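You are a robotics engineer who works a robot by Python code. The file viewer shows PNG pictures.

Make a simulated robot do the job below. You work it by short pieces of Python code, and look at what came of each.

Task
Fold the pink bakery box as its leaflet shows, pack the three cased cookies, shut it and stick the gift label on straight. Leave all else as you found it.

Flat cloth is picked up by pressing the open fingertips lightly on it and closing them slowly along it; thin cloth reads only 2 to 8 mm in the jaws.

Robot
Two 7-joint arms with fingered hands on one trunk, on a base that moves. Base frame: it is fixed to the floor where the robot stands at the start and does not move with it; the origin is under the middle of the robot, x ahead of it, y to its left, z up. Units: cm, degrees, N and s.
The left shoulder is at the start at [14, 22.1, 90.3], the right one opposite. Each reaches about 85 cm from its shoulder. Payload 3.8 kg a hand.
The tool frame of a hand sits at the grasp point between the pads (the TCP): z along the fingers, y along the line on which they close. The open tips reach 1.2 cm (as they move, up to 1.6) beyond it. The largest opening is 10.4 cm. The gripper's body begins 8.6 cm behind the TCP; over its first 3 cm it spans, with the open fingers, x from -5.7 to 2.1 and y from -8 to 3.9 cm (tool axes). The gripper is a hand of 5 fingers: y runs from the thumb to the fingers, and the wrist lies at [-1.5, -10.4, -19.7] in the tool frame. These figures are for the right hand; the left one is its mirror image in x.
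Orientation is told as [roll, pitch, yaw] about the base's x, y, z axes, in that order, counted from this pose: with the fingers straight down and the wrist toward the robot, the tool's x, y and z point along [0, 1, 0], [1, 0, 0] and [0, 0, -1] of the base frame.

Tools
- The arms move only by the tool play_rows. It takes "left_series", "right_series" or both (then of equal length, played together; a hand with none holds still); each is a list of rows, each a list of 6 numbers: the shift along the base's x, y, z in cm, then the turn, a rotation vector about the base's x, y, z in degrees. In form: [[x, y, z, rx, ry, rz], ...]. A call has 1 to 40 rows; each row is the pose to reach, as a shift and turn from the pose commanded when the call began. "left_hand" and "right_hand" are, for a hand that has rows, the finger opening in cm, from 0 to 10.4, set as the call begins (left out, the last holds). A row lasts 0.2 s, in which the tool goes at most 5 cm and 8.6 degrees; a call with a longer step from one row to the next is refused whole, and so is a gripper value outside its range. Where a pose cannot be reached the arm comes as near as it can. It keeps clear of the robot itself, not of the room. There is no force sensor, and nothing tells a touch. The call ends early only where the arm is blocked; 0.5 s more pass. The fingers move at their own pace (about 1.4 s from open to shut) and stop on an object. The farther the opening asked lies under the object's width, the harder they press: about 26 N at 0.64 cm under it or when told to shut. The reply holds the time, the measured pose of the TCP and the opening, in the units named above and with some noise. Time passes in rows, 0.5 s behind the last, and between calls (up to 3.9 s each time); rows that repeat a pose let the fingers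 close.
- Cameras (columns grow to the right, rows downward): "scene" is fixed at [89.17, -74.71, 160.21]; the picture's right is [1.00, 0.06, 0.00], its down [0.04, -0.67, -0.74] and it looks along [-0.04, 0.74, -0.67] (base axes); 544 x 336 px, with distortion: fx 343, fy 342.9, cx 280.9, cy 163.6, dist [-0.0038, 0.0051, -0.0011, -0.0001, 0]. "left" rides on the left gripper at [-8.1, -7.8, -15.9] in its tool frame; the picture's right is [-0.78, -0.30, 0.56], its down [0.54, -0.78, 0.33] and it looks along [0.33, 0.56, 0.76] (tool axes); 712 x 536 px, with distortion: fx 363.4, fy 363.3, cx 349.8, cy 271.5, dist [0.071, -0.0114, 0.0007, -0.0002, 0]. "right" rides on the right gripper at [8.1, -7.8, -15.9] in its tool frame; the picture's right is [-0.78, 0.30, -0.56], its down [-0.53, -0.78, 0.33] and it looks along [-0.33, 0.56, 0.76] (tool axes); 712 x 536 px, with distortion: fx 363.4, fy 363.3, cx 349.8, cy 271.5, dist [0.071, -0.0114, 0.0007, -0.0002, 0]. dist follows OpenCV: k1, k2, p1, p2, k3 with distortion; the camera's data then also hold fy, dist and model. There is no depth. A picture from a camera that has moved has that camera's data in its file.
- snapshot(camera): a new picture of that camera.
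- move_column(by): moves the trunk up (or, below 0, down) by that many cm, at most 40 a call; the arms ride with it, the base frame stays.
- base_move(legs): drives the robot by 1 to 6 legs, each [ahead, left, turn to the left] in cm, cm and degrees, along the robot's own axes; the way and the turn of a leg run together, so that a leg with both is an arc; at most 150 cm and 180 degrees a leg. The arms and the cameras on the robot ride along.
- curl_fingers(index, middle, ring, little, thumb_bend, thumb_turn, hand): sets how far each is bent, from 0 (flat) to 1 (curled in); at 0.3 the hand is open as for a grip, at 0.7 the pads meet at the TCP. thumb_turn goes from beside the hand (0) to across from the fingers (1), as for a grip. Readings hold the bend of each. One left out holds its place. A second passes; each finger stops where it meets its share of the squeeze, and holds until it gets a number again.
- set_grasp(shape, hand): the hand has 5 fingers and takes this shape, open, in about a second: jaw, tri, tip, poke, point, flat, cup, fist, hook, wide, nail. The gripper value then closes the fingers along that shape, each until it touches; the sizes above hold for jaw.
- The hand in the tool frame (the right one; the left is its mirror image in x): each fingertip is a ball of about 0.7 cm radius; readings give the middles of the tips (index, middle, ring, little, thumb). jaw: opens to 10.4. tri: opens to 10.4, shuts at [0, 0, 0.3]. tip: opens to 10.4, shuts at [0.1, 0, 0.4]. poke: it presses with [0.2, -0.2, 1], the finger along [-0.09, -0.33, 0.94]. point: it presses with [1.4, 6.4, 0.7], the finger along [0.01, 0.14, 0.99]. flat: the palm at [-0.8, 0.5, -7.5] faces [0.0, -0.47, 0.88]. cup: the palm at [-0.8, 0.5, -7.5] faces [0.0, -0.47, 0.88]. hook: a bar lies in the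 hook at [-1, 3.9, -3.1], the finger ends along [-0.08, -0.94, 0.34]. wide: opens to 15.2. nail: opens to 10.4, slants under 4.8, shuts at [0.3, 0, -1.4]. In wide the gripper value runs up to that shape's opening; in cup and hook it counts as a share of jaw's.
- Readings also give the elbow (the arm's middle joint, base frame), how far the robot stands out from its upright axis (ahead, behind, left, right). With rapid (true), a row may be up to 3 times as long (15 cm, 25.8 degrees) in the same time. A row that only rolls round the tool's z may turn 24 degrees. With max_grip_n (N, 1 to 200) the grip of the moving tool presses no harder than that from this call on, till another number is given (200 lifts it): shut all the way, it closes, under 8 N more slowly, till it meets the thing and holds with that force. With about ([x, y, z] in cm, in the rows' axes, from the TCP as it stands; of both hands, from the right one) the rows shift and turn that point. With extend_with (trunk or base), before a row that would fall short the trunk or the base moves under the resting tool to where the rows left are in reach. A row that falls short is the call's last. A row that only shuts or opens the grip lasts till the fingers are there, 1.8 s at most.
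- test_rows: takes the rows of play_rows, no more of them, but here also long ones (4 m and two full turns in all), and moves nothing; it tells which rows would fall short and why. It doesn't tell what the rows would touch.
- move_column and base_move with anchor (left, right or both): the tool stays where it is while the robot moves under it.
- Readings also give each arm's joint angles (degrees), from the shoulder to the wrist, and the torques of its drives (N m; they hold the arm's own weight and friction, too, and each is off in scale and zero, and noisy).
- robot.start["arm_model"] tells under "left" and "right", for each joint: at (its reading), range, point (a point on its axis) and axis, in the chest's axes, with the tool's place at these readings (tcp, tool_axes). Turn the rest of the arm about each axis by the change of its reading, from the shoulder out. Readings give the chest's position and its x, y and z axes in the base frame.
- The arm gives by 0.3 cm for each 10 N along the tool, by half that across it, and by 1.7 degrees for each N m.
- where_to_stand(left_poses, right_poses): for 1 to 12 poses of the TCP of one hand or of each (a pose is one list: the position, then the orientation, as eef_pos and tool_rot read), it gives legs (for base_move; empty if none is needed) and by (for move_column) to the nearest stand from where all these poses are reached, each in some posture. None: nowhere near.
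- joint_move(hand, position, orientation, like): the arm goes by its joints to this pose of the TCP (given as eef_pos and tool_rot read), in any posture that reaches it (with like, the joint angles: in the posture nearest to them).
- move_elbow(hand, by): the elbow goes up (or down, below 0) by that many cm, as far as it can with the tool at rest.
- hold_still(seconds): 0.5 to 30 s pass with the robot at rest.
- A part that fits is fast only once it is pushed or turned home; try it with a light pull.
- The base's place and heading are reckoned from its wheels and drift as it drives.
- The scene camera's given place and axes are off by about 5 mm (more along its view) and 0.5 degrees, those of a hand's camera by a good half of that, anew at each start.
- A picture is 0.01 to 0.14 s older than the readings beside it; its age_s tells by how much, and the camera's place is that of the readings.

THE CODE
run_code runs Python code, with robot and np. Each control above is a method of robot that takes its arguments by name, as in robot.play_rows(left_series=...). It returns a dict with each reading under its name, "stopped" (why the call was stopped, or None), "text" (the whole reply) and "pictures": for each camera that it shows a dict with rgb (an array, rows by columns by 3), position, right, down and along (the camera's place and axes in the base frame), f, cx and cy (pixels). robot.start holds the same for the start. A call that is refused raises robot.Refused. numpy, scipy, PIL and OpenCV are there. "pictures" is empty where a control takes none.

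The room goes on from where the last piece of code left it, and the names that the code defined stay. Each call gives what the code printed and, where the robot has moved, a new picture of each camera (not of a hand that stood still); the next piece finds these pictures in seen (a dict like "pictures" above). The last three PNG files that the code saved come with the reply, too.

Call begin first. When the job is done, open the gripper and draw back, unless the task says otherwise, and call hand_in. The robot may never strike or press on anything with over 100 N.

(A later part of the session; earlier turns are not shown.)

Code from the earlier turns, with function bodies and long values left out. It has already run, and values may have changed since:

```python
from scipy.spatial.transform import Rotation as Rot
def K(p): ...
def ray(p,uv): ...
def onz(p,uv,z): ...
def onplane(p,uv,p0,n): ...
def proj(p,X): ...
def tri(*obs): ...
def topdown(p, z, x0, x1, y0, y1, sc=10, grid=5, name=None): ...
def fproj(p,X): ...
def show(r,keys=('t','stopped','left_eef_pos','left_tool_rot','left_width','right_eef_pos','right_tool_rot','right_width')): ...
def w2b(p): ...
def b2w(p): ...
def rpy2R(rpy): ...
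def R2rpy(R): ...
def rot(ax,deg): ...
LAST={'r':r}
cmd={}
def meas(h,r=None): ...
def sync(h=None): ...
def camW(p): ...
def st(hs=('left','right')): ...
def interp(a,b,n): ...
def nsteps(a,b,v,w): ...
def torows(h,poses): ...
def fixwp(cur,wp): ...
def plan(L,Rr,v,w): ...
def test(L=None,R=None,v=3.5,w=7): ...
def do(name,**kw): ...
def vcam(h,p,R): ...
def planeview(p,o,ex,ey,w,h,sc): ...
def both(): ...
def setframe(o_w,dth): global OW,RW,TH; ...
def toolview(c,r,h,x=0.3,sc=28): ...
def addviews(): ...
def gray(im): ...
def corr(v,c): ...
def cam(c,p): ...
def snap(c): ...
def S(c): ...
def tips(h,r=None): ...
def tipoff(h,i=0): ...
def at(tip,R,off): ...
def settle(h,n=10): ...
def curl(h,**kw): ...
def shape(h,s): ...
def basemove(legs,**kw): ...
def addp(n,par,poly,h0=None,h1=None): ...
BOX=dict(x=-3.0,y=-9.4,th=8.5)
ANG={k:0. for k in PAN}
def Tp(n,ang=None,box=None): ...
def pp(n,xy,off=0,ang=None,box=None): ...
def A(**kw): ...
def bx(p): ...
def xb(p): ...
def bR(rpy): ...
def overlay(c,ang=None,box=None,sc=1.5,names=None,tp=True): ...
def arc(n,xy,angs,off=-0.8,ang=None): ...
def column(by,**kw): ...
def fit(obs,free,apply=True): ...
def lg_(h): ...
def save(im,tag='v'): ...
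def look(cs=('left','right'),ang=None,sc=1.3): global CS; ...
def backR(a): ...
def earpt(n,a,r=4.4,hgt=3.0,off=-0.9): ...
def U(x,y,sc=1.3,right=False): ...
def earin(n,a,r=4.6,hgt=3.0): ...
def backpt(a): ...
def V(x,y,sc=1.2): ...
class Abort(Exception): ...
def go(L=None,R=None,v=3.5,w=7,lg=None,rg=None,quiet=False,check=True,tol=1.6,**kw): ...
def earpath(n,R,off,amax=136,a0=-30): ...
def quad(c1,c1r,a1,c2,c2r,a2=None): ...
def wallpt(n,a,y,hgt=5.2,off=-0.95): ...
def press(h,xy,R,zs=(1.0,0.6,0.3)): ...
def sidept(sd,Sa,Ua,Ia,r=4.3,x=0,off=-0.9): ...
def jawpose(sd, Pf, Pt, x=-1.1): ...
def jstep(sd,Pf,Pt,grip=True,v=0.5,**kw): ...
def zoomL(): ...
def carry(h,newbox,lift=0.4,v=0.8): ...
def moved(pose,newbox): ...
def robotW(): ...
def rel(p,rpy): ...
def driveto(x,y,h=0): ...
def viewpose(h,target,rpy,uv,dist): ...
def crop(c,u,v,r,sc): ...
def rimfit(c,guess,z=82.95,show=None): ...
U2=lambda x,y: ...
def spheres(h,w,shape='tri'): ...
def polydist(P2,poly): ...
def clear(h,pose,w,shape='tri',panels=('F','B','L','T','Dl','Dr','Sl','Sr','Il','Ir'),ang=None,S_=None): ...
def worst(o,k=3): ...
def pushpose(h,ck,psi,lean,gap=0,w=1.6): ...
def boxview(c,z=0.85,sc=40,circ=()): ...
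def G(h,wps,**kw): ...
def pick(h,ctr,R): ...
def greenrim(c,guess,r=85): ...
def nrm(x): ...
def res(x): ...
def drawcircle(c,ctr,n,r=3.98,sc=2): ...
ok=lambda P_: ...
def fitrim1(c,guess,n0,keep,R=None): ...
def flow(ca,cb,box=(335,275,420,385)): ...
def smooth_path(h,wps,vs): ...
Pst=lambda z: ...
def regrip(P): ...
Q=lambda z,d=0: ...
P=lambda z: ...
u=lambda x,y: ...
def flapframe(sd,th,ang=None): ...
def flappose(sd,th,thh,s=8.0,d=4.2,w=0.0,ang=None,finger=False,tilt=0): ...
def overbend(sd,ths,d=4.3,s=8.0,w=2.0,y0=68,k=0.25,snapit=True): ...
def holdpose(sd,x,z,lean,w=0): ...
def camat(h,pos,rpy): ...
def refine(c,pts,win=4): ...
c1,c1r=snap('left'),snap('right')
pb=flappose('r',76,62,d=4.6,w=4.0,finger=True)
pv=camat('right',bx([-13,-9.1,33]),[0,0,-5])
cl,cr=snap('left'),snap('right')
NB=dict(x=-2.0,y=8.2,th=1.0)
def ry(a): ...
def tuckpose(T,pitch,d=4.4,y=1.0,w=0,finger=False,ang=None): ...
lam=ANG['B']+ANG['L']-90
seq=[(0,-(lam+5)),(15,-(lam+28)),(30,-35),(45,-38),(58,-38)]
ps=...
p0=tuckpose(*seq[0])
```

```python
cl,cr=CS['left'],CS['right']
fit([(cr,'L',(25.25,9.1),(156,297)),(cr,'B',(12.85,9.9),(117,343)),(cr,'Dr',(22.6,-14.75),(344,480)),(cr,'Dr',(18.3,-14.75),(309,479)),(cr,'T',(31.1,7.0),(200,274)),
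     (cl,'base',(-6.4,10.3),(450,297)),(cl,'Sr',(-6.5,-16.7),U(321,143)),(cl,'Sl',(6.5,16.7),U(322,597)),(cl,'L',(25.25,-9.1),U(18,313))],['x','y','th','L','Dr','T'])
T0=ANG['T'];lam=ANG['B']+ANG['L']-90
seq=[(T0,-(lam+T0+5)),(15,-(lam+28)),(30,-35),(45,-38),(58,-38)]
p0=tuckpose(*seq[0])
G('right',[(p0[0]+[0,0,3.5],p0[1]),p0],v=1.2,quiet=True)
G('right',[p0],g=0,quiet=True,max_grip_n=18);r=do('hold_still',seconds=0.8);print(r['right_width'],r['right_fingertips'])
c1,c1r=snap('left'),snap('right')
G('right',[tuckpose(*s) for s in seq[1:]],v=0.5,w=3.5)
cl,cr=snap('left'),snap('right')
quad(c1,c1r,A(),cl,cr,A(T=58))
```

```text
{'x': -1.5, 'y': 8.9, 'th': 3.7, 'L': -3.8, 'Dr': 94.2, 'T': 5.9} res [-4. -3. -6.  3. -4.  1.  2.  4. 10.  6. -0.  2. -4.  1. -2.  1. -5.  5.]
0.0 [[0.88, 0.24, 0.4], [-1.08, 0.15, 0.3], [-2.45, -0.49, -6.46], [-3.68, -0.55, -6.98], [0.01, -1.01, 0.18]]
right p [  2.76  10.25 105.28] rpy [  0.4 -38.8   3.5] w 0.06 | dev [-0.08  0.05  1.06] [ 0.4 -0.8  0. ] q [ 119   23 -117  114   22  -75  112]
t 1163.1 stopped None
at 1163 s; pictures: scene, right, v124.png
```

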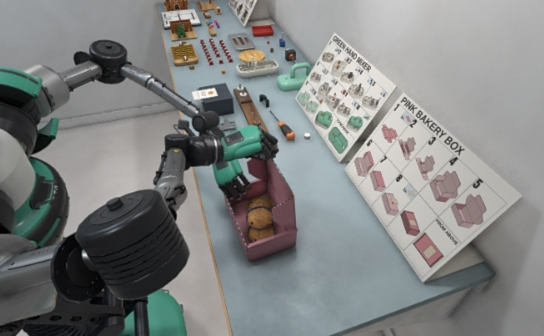

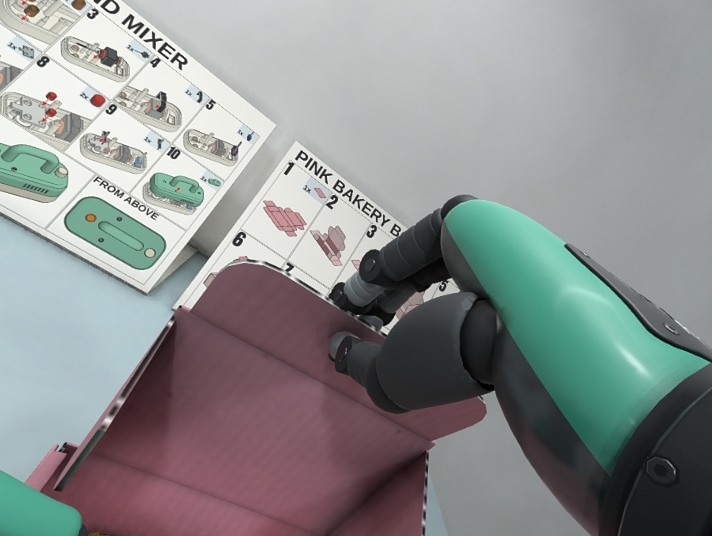

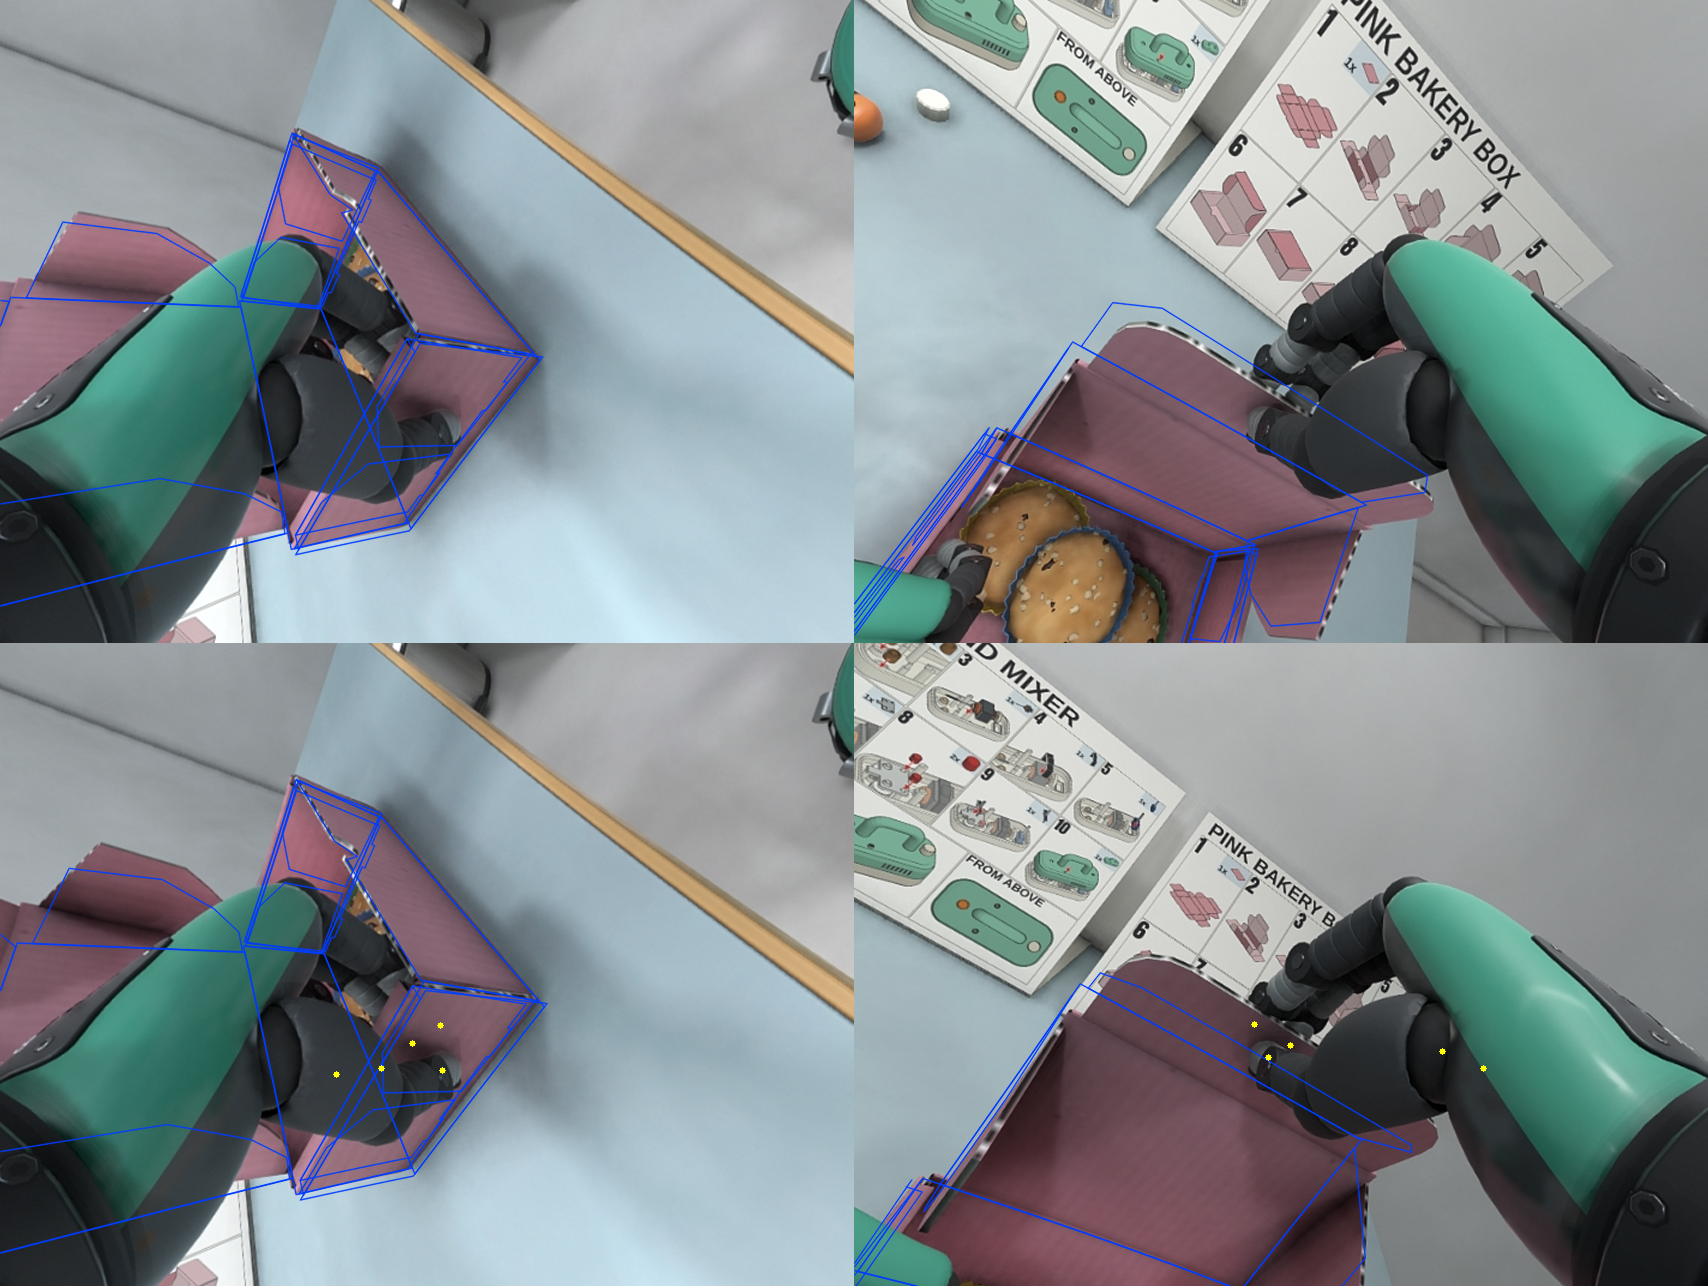

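```python
keepB,keepA=dict(BOX),dict(ANG)
r=LAST['r'];print(r['right_joint torques'],r['right_fingertips'])
fit([(cr,'L',(25.25,9.1),(177,308)),(cr,'B',(12.85,9.9),(64,444)),(cr,'L',(25.25,-9.1),(435,443)),(cr,'T',(31.1,7.0),(245,262)),(cr,'T',(31.1,-6.8),(483,398)),
     (cl,'base',(-6.4,10.3),V(541,998)),(cl,'Sr',(-6.5,-16.7),V(296,775)),(cl,'Sl',(6.5,16.7),V(298,1195)),(cl,'L',(25.25,-9.1),V(18,904)),(cl,'Dr',(22.6,-14.75),V(101,843))],['x','y','th','L','Dr','T'])
print(xb(tips('right')[[0,1,4]]))
p,R=cmd['right']
G('right',[(p+[0,0,0.8],R)],v=0.4)
look()
```

```text
[4.63, -1.43, 0.15, 0.25, 1.96, 1.01, -0.23] [[1.15, 0.51, 0.44], [-0.85, 0.53, 0.39], [-2.52, -0.4, -6.5], [-3.69, -0.51, -7.13], [0.15, -0.67, 0.09]]
{'x': -1.5, 'y': 8.9, 'th': 3.6, 'L': 7.9, 'Dr': 94.2, 'T': 20.5} res [-4. -3. -8.  2. -1.  1. 18.  4.  1.  5.  3.  7. -0.  5.  1.  3. -0.  2. -2. -0.]
[[ 5.01  2.21 22.93]
 [ 5.    0.21 22.97]
 [ 3.87  1.21 22.46]]
right p [  2.88  10.26 105.45] rpy [  0.1 -38.3   3.9] w 0.06 | dev [0.03 0.06 0.43] [ 0.1 -0.3  0.2] q [ 119   23 -116  114   23  -75  111]
t 1163.7 stopped None
at 1164 s; pictures: scene, ov125.png
```

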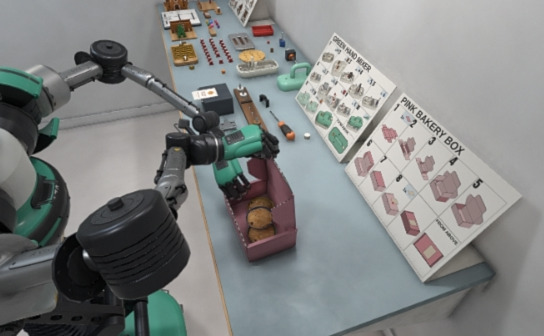

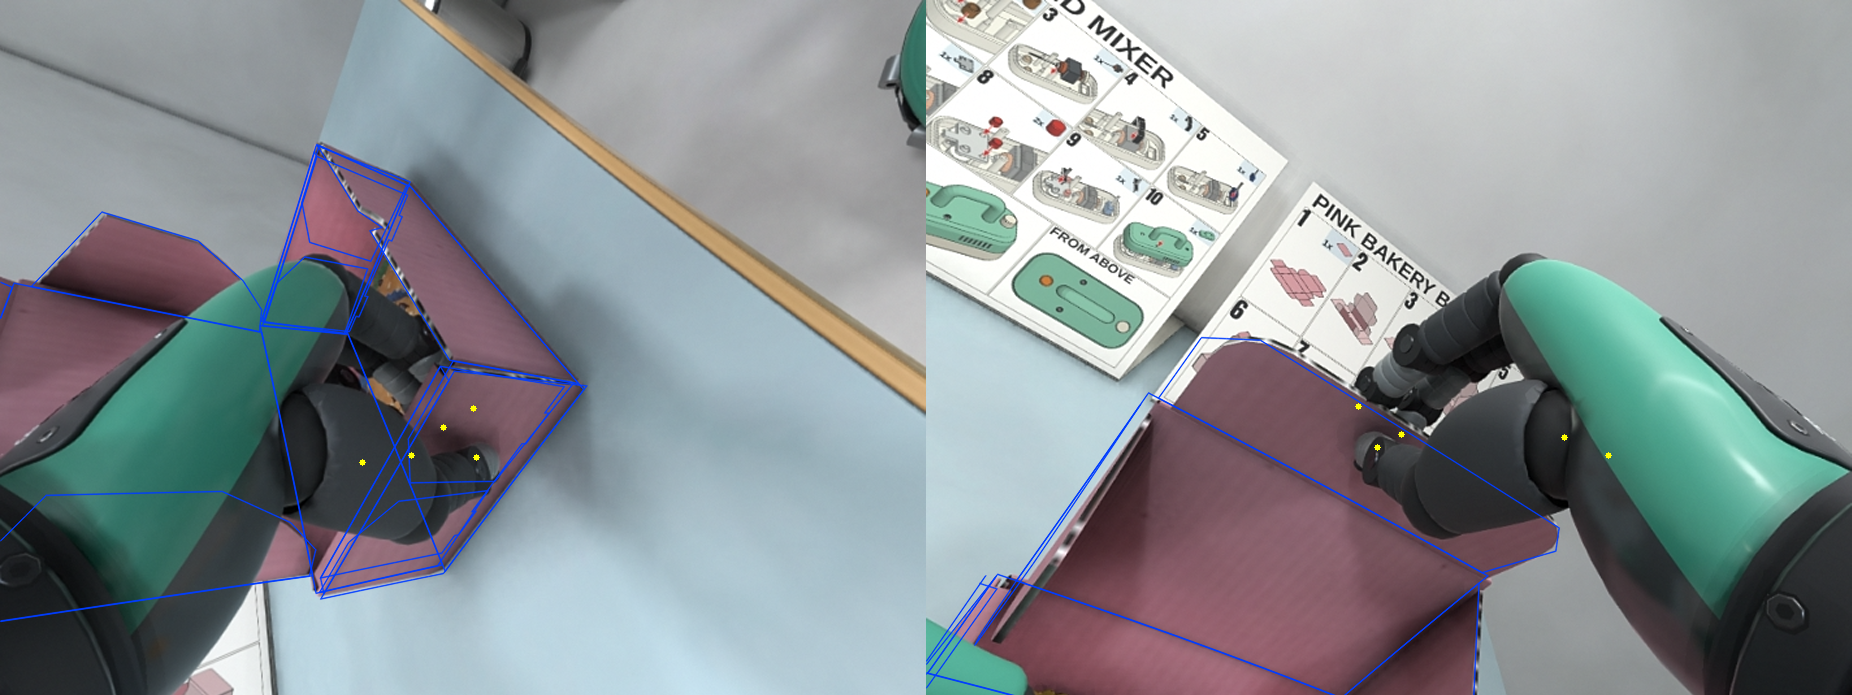

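```python
r=LAST['r'];print(r['right_joint torques'])
def tuckfit(cr,pts,free=('L','T')):
    names=[('L',(25.25,9.1)),('T',(31.1,7.0)),('L',(25.25,-9.1))]
    fit([(cr,n,xy,uv) for (n,xy),uv in zip(names,pts) if uv is not None],list(free))
p,R=cmd['right']
Gp=p+R@np.array([0,0,0.36])
for pt in (-46,-54):
    Rn=bR([0,pt,0]);test(R=[(Gp-Rn@np.array([0,0,0.36]),Rn)])
Rn=bR([0,-52,0])
r=G('right',[(Gp-Rn@np.array([0,0,0.36]),Rn)],v=0.5,w=3,g=0,max_grip_n=26);print(r['right_joint torques'],r['right_fingertips'])
look()
```

```text
[10.55, 0.79, 3.74, -1.51, 0.49, 0.08, -0.19]
every row is in reach
right fingertips at the last pose, as now bent (base frame): [[83.9, -13.0, 105.1], [84.9, -15.0, 105.1], [80.4, -18.7, 109.2], [80.5, -20.0, 109.6], [83.5, -14.5, 104.4]]
every row is in reach
right fingertips at the last pose, as now bent (base frame): [[83.9, -13.0, 105.1], [84.8, -15.0, 105.1], [79.9, -18.9, 108.5], [79.9, -20.2, 108.7], [83.5, -14.5, 104.3]]
right p [  2.68  10.45 105.16] rpy [  0.2 -52.    3.6] w 0.02 | dev [-0.11  0.25  0.2 ] [0.1 0.  0.1] q [ 117   20 -122  116    6  -85  121]
t 1165.5 stopped None
[11.92, 3.62, 2.68, -2.81, 0.97, -0.9, -0.3] [[1.04, 0.58, 0.44], [-0.81, 0.59, 0.38], [-2.52, -0.4, -6.5], [-3.69, -0.51, -7.13], [0.03, -0.63, 0.09]]
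at 1166 s; pictures: scene, right, ov126.png
```

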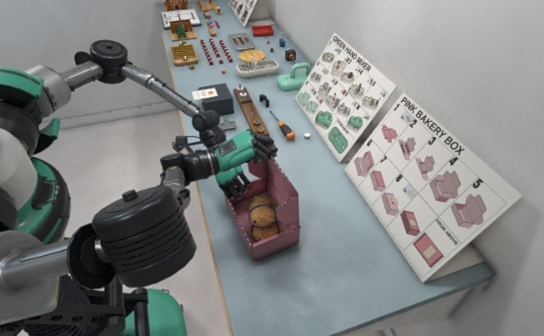

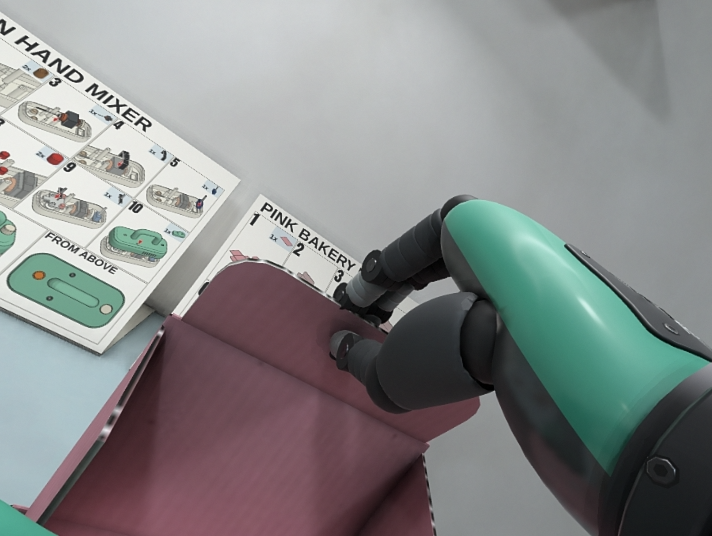

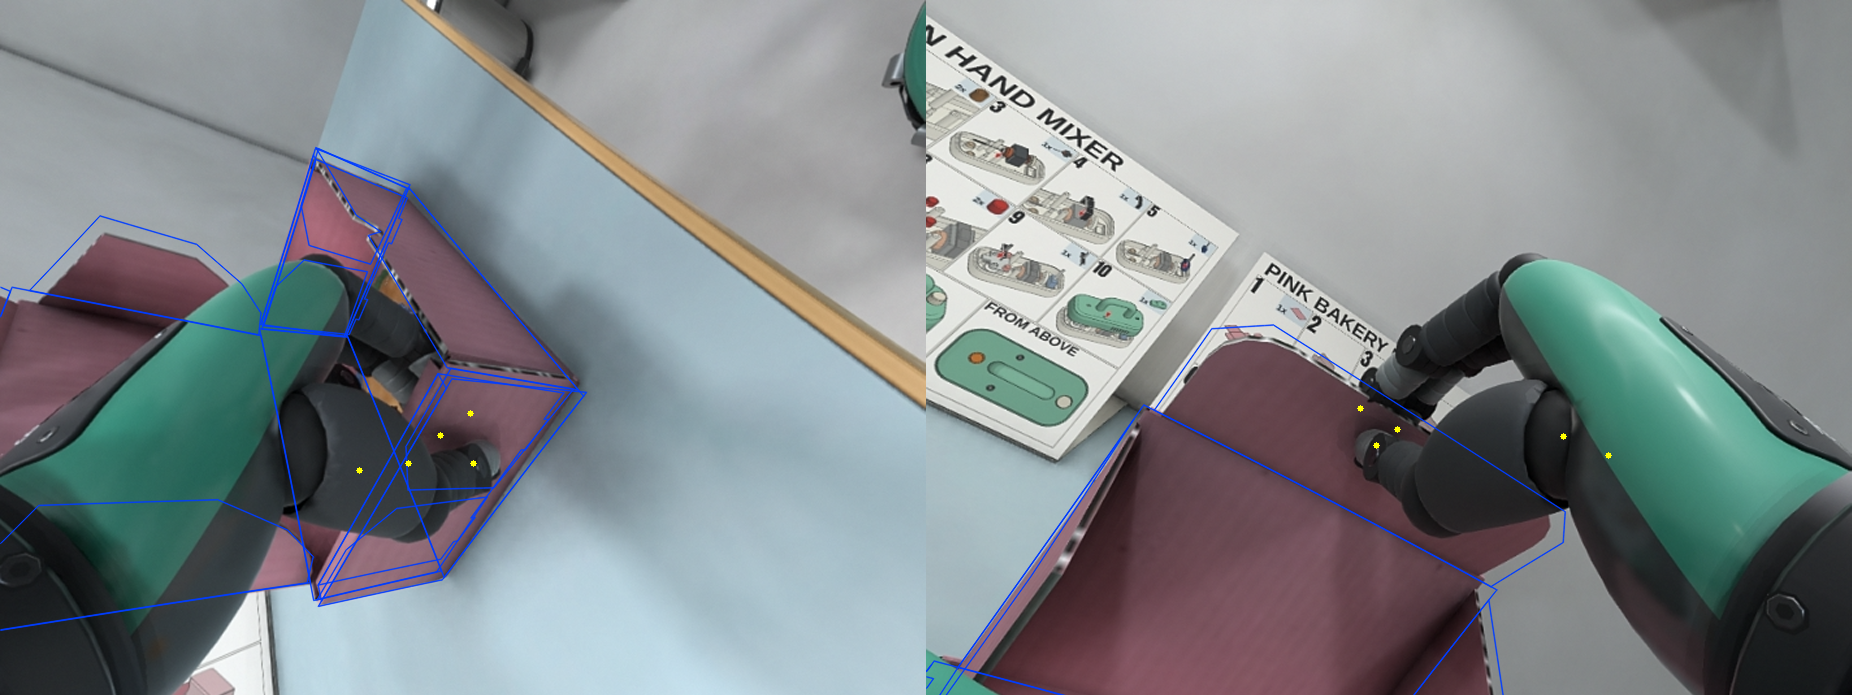

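```python
cl,cr=CS['left'],CS['right']
fit([(cr,'L',(25.25,9.1),(169,315)),(cr,'L',(25.25,-9.1),(428,445)),(cr,'T',(31.1,7.0),(247,260)),(cr,'T',(31.1,-6.8),(476,394)),
     (cl,'base',(-6.4,10.3),U(579,386)),(cl,'Sr',(-6.5,-16.7),U(315,160)),(cl,'Sl',(6.5,16.7),U(320,603)),(cl,'L',(25.25,-9.1),U(15,303))],['x','y','th','L','T'])
p,R=meas('right');Gm=p+R@np.array([0,0,0.36]);Rn,t=Tp('T');q=(Gm-t)@Rn;print('pinch on tuck',q,xb(Gm))
dP=q[0]-25.25;yP=q[1];Tn=ANG['T']
for T in (Tn+10,Tn+19,Tn+28):
    ps=tuckpose(T,max(-56,-(T+18)),d=dP,y=yP)
    r=G('right',[ps],v=0.4,w=3,quiet=True);dv=meas('right')[0]-ps[0];print(round(T),dv,r['right_joint torques'])
    if dv[2]>0.75: break
ANG['T']=T
look()
```

```text
{'x': -1.3, 'y': 9.0, 'th': 5.8, 'L': 5.9, 'T': 32.5} res [-6. -9.  1. -4. 14.  3.  3.  3.  4.  2. -3. -2.  0.  5. -4.  1.]
pinch on tuck [29.2   1.03 -0.8 ] [ 4.38  1.03 22.61]
43 [-0.21  0.08  0.48] [9.19, 0.56, 2.86, -1.04, 0.81, 0.26, -0.15]
52 [-0.07  0.13  0.63] [7.57, 0.99, 0.99, -1.05, 1.66, 0.19, -0.2]
61 [-0.16  0.17  0.15] [11.03, 2.09, 3.02, -1.39, 1.13, -0.19, -0.23]
at 1169 s; pictures: scene, right, ov127.png
```

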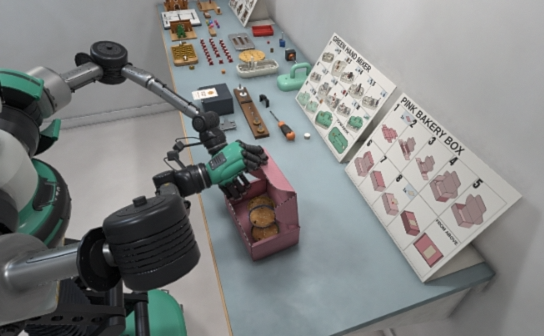

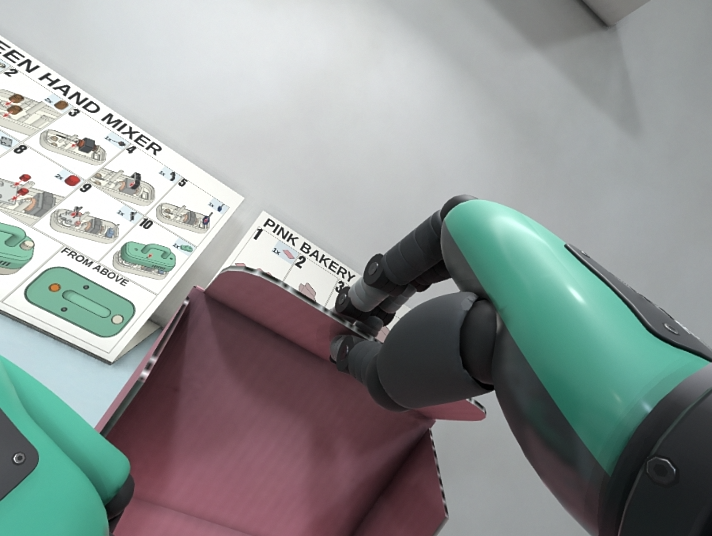

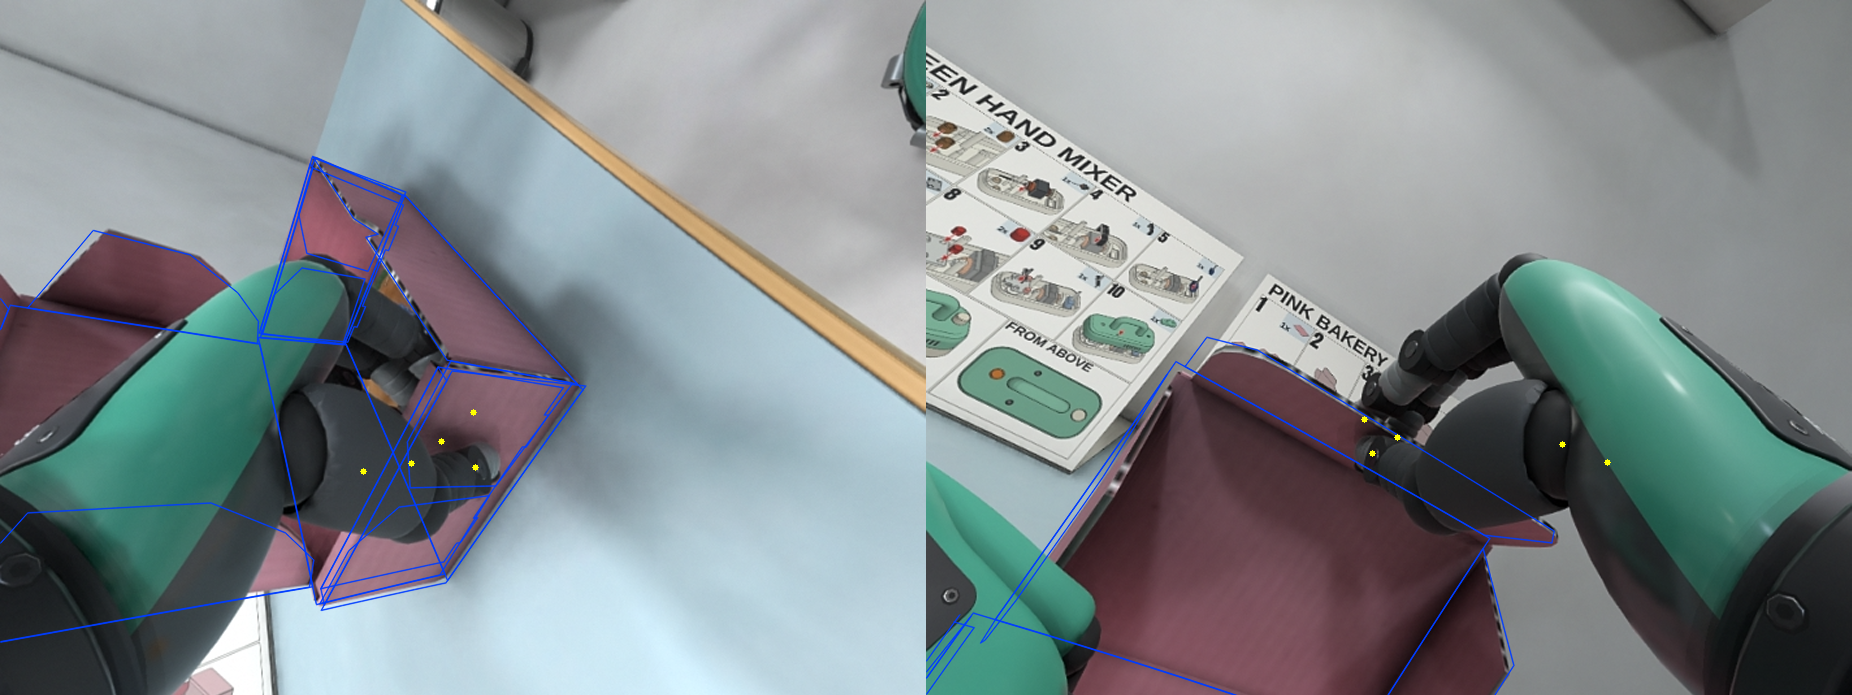

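```python
ANG['L']=7.0
w=2.3
G('right',[tuckpose(63,-56,d=4.1,y=yP,w=0.0,finger=True)],v=0.4,quiet=True)
G('right',[tuckpose(66,-54,d=4.1,y=yP,w=w,finger=True)],g=w,v=0.7,quiet=True)
for T,pt in ((78,-48),(90,-42),(101,-38)):
    ps=tuckpose(T,pt,d=4.2,y=yP,w=w,finger=True)
    r=G('right',[ps],v=0.5,w=3,quiet=True);dv=meas('right')[0]-ps[0];print(T,dv,r['right_joint torques'])
ANG['T']=101
look()
```

```text
78 [-0.07  0.03  0.17] [11.57, -0.03, 5.0, -0.7, -0.33, -0.27, -0.02]
90 [-0.08  0.19  0.29] [10.12, 0.84, 3.81, -0.54, 0.43, 0.07, -0.1]
101 [-0.17  0.07  0.76] [7.44, 0.39, 2.13, -0.47, 1.15, 0.58, -0.1]
at 1174 s; pictures: scene, right, ov128.png
```

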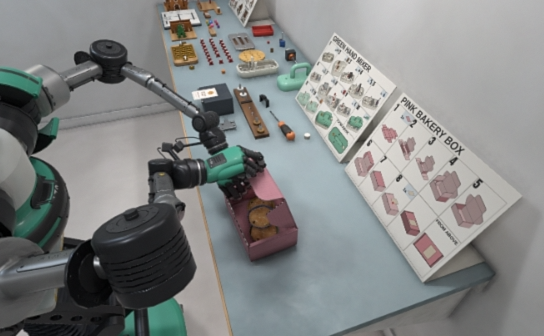

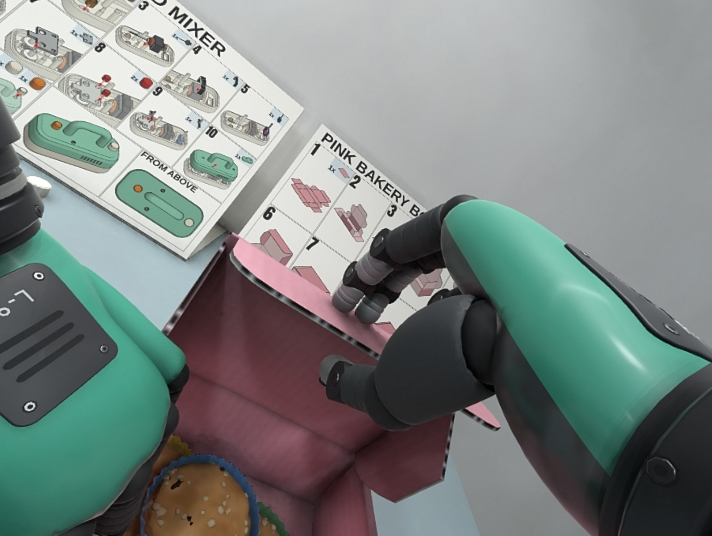

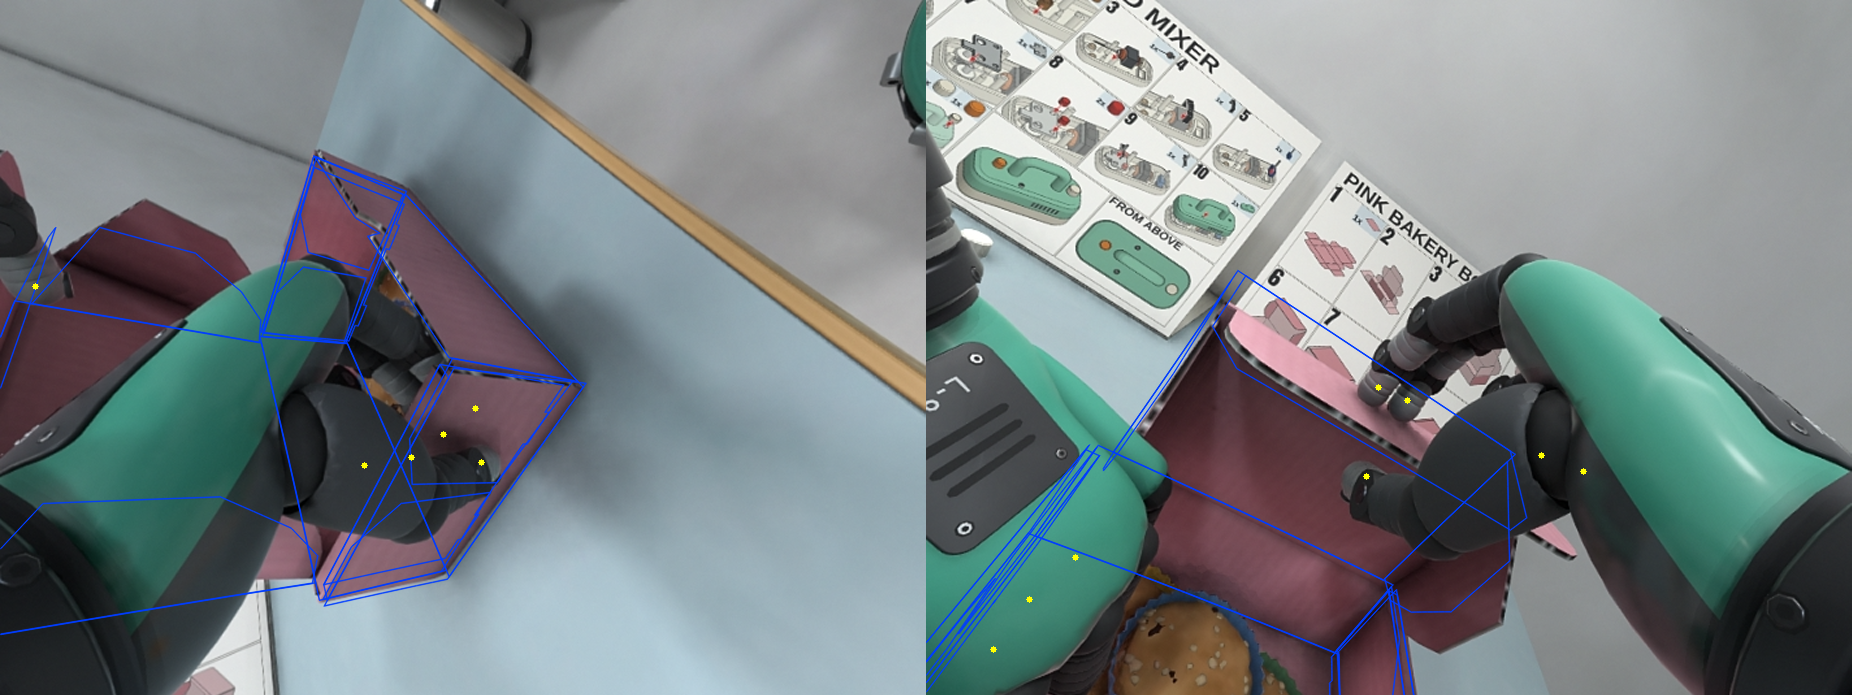

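```python
cl,cr=CS['left'],CS['right']
fit([(cr,'L',(25.25,9.1),(226,234)),(cr,'T',(31.1,-7.0),(498,428)),(cr,'T',(31.1,7.0),(240,275)),(cr,'Dr',(22.6,-14.75),(444,480)),(cr,'Dr',(18.3,-14.75),(393,501)),
     (cl,'base',(-6.4,10.3),U(582,384)),(cl,'Sr',(-6.5,-16.7),U(318,150)),(cl,'Sl',(6.5,16.7),U(320,601)),(cl,'Dr',(22.6,-14.75),U(147,199))],['x','y','th','L','T'])
Rn,t=Tp('T');print((tips('right')[[0,1,4]]-t)@Rn)
p,R=cmd['right']
G('right',[(p+[0,0,0.6],R)],v=0.4)
save(np.hstack([overlay(cl,None,sc=1.3),overlay(cr,None,sc=1.3)]))
```

```text
{'x': -1.5, 'y': 9.1, 'th': 4.6, 'L': 20.1, 'T': 63.8} res [-2. -6. -5.  0. 12.  5. -3.  2. -1.  3.  5.  4. -1.  1.  3.  2. -1. -2.]
[[26.93  1.84 -0.72]
 [26.75  0.33 -0.92]
 [29.42  0.98  1.96]]
right p [ -1.53  10.12 101.07] rpy [ -0.  -38.4   5.6] w 2.29 | dev [0.05 0.11 0.37] [ 0.  -0.4 -0.2] q [ 115   24 -120  122   16  -81  116]
t 1174.7 stopped None
at 1175 s; pictures: scene, v129.png
```

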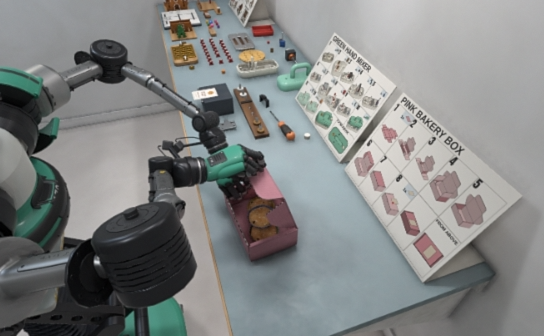

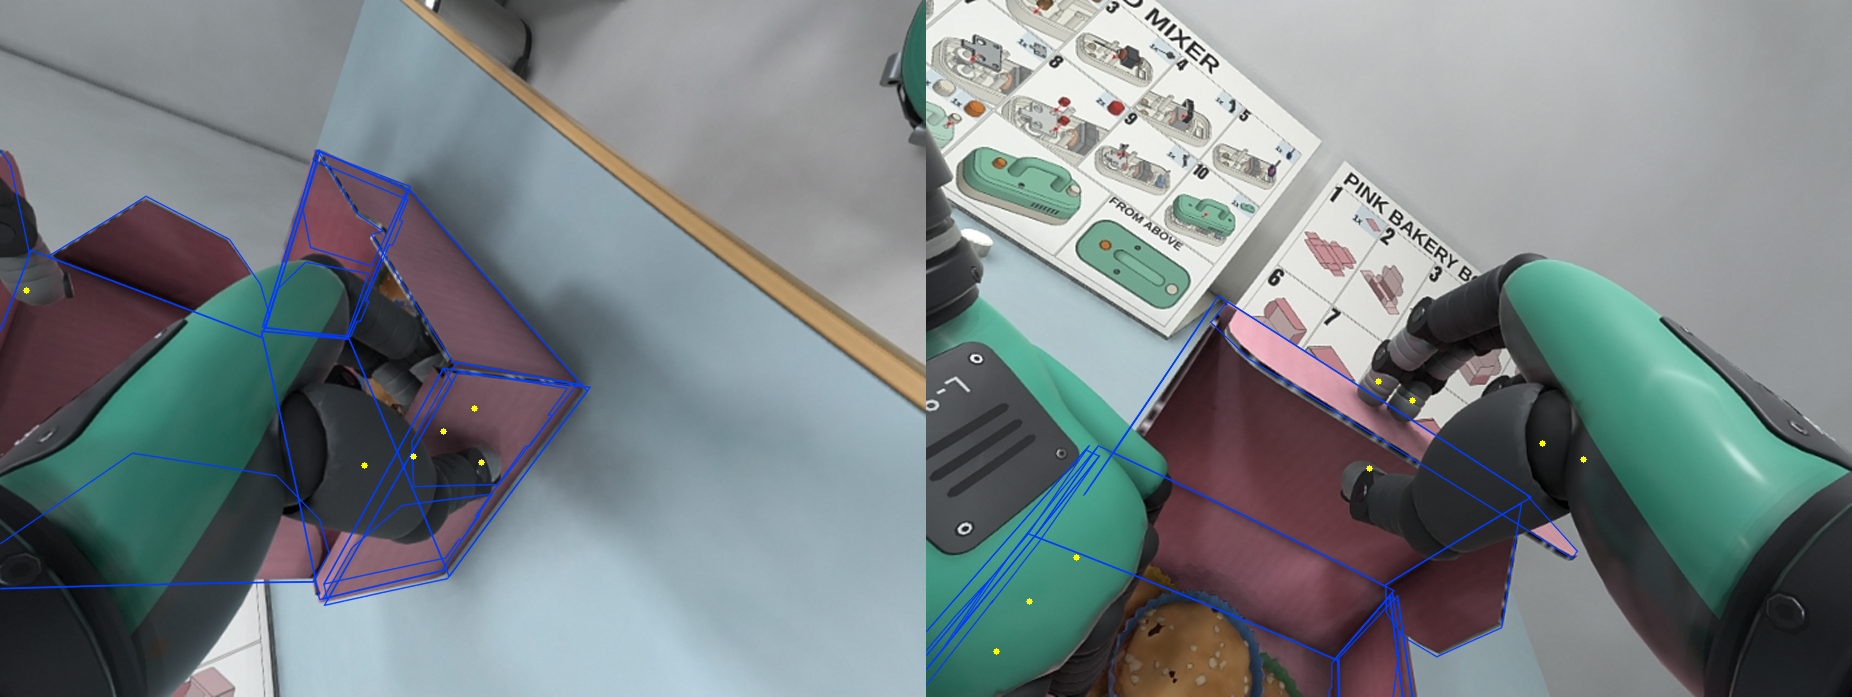

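```python
ANG['L']=20;w=2.3
for T,d,y,pt in ((64,3.0,0.3,-36),(66,4.3,-0.3,-32),(78,4.3,-0.5,-30),(90,4.3,-0.5,-28)):
    ps=tuckpose(T,pt,d=d,y=y,w=w,finger=True)
    r=G('right',[ps],v=0.5,w=3,quiet=True);dv=meas('right')[0]-ps[0];print(T,dv,r['right_joint torques'])
    if dv[2]>0.6: break
ANG['T']=T
look()
```

```text
64 [ 0.22 -0.02  0.05] [10.45, 0.0, 5.28, 0.26, 0.06, -0.16, -0.02]
66 [0.17 0.1  0.22] [10.47, 0.05, 5.01, 0.21, 0.24, -0.06, -0.07]
78 [0.09 0.11 0.35] [9.24, 0.1, 3.94, -0.18, 0.66, -0.3, -0.12]
90 [0.04 0.   0.4 ] [9.44, 0.26, 4.05, -0.68, 0.3, 0.07, -0.01]
at 1179 s; pictures: scene, right, ov130.png
```

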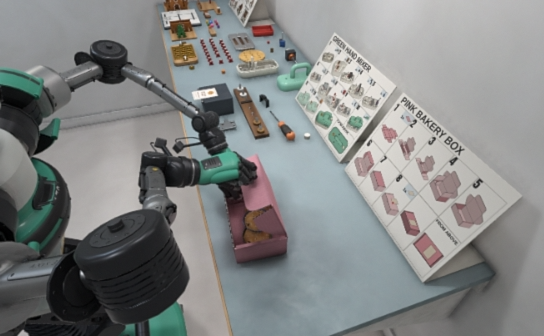

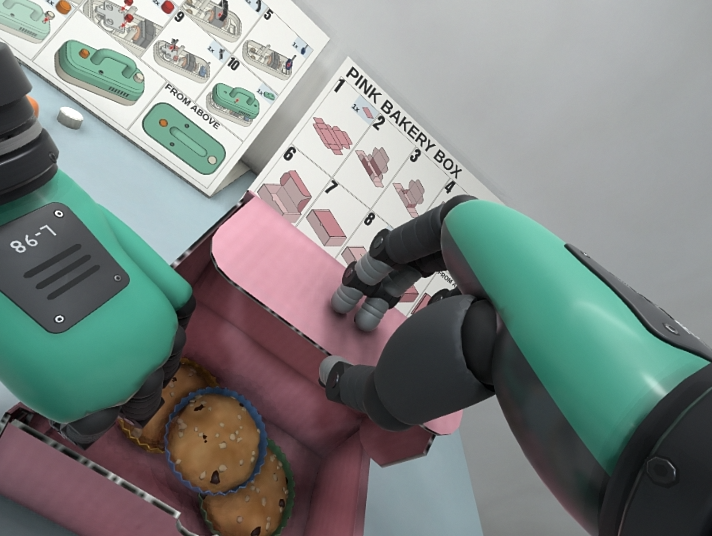

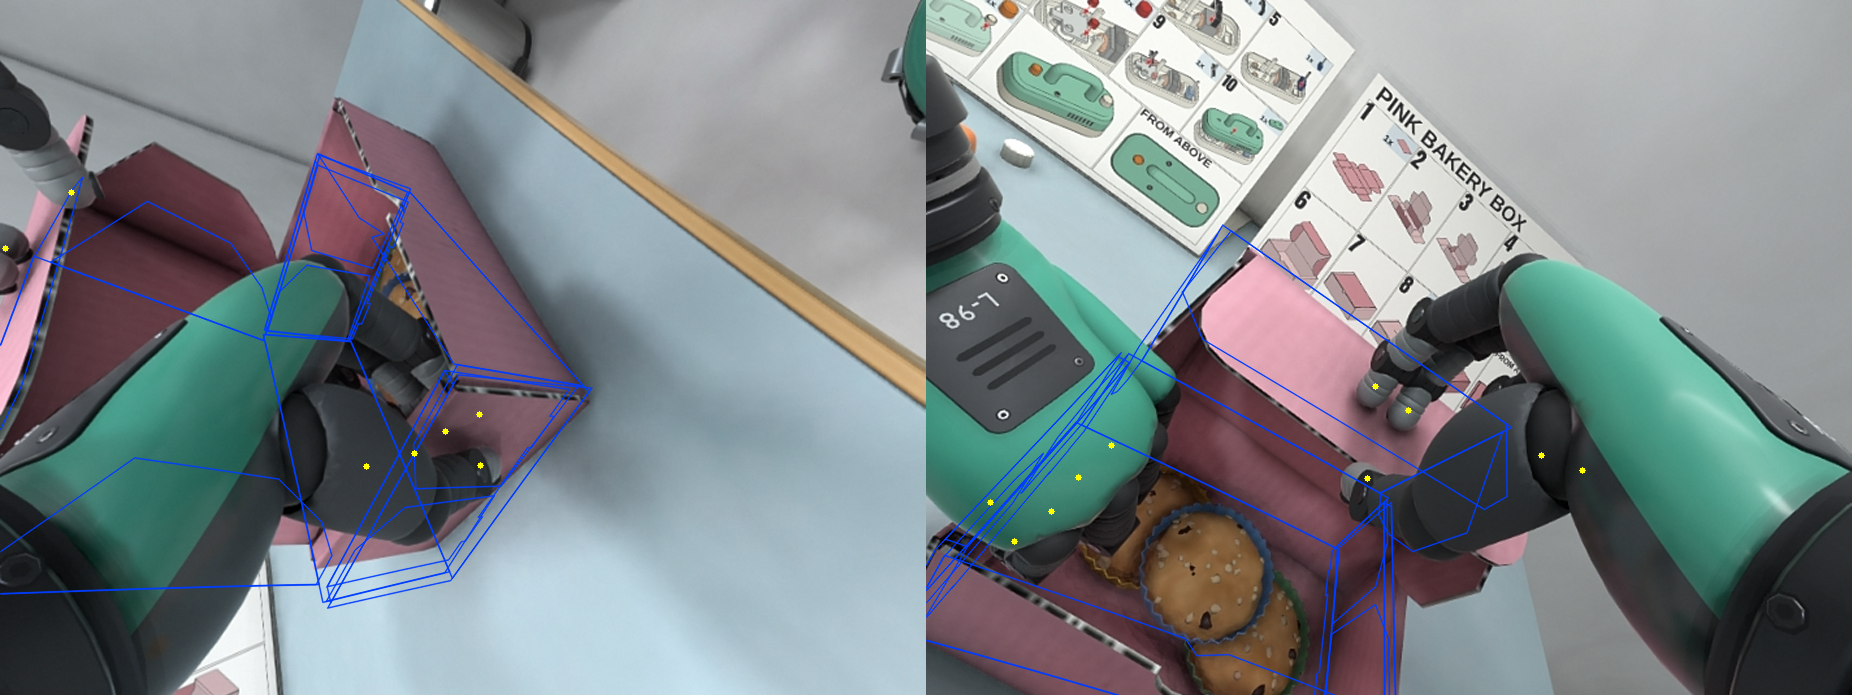

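```python
cl,cr=CS['left'],CS['right']
fit([(cr,'L',(25.25,9.1),(249,192)),(cr,'T',(31.1,7.0),(219,274)),(cr,'Dr',(22.6,-14.75),(427,454)),(cr,'Dr',(18.3,-14.75),(382,467)),(cr,'F',(-12.85,9.9),(7,417)),(cr,'T',(31.1,-7.0),(443,435)),
     (cl,'base',(-6.4,10.3),U(591,403)),(cl,'Sr',(-6.5,-16.7),U(337,98)),(cl,'Sl',(6.5,16.7),U(317,569)),(cl,'Dr',(22.6,-14.75),U(154,142))],['x','y','th','L','T'])
Rn,t=Tp('T');print((tips('right')[[0,1,4]]-t)@Rn)
save(np.hstack([overlay(cl,None,sc=1.3),overlay(cr,None,sc=1.3)]))
print(worst(clear('left',meas('left'),0.8,'jaw',panels=('L','T','Dl')),3))
```

```text
{'x': -3.1, 'y': 8.3, 'th': -5.3, 'L': 20.2, 'T': 88.3} res [-2. -4.  1. -4. -1.  2. -1.  1.  3.  2. -4. -1. -0. -2. -1.  1.  1. -3.  1. -1.]
[[28.04  1.12 -0.63]
 [27.99 -0.67 -0.64]
 [31.52 -0.4   0.15]]
[('Dl', (-0.5, 69)), ('T', (1.2, 69)), ('table', (2.4, 0))]
at 1179 s; pictures: v131.png
```

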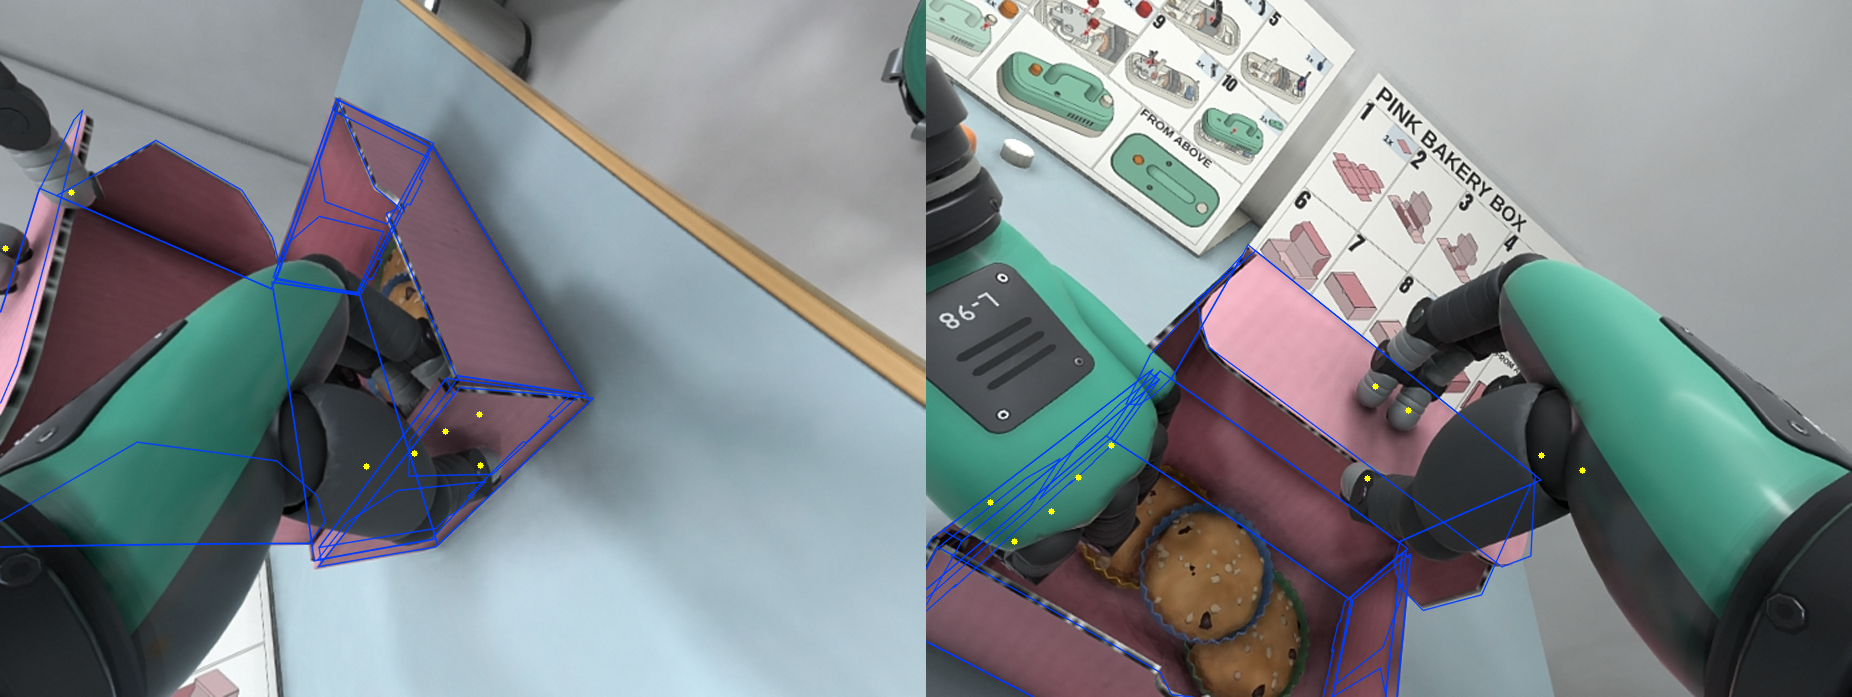

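```python
w=4.3
for T,pt,g in ((93,-28,w),(103,-28,None),(112,-28,None)):
    ps=tuckpose(T,pt,d=3.0,y=0.3,w=w,finger=True)
    kw={} if g is None else {'g':g}
    r=G('right',[ps],v=0.55,w=4,quiet=True,**kw);dv=meas('right')[0]-ps[0];print(T,dv,r['right_joint torques'])
    if dv[2]>0.7: break
ANG['T']=106
look()
```

```text
93 [0.06 0.04 0.31] [10.62, 0.03, 5.08, -1.0, -0.17, -0.12, -0.07]
103 [0.15 0.05 0.29] [10.87, -0.3, 4.96, -0.51, 0.05, -0.09, -0.05]
112 [0.06 0.16 0.25] [10.83, 1.06, 5.05, -1.19, -0.34, -0.11, -0.07]
at 1182 s; pictures: scene, right, ov132.png
```

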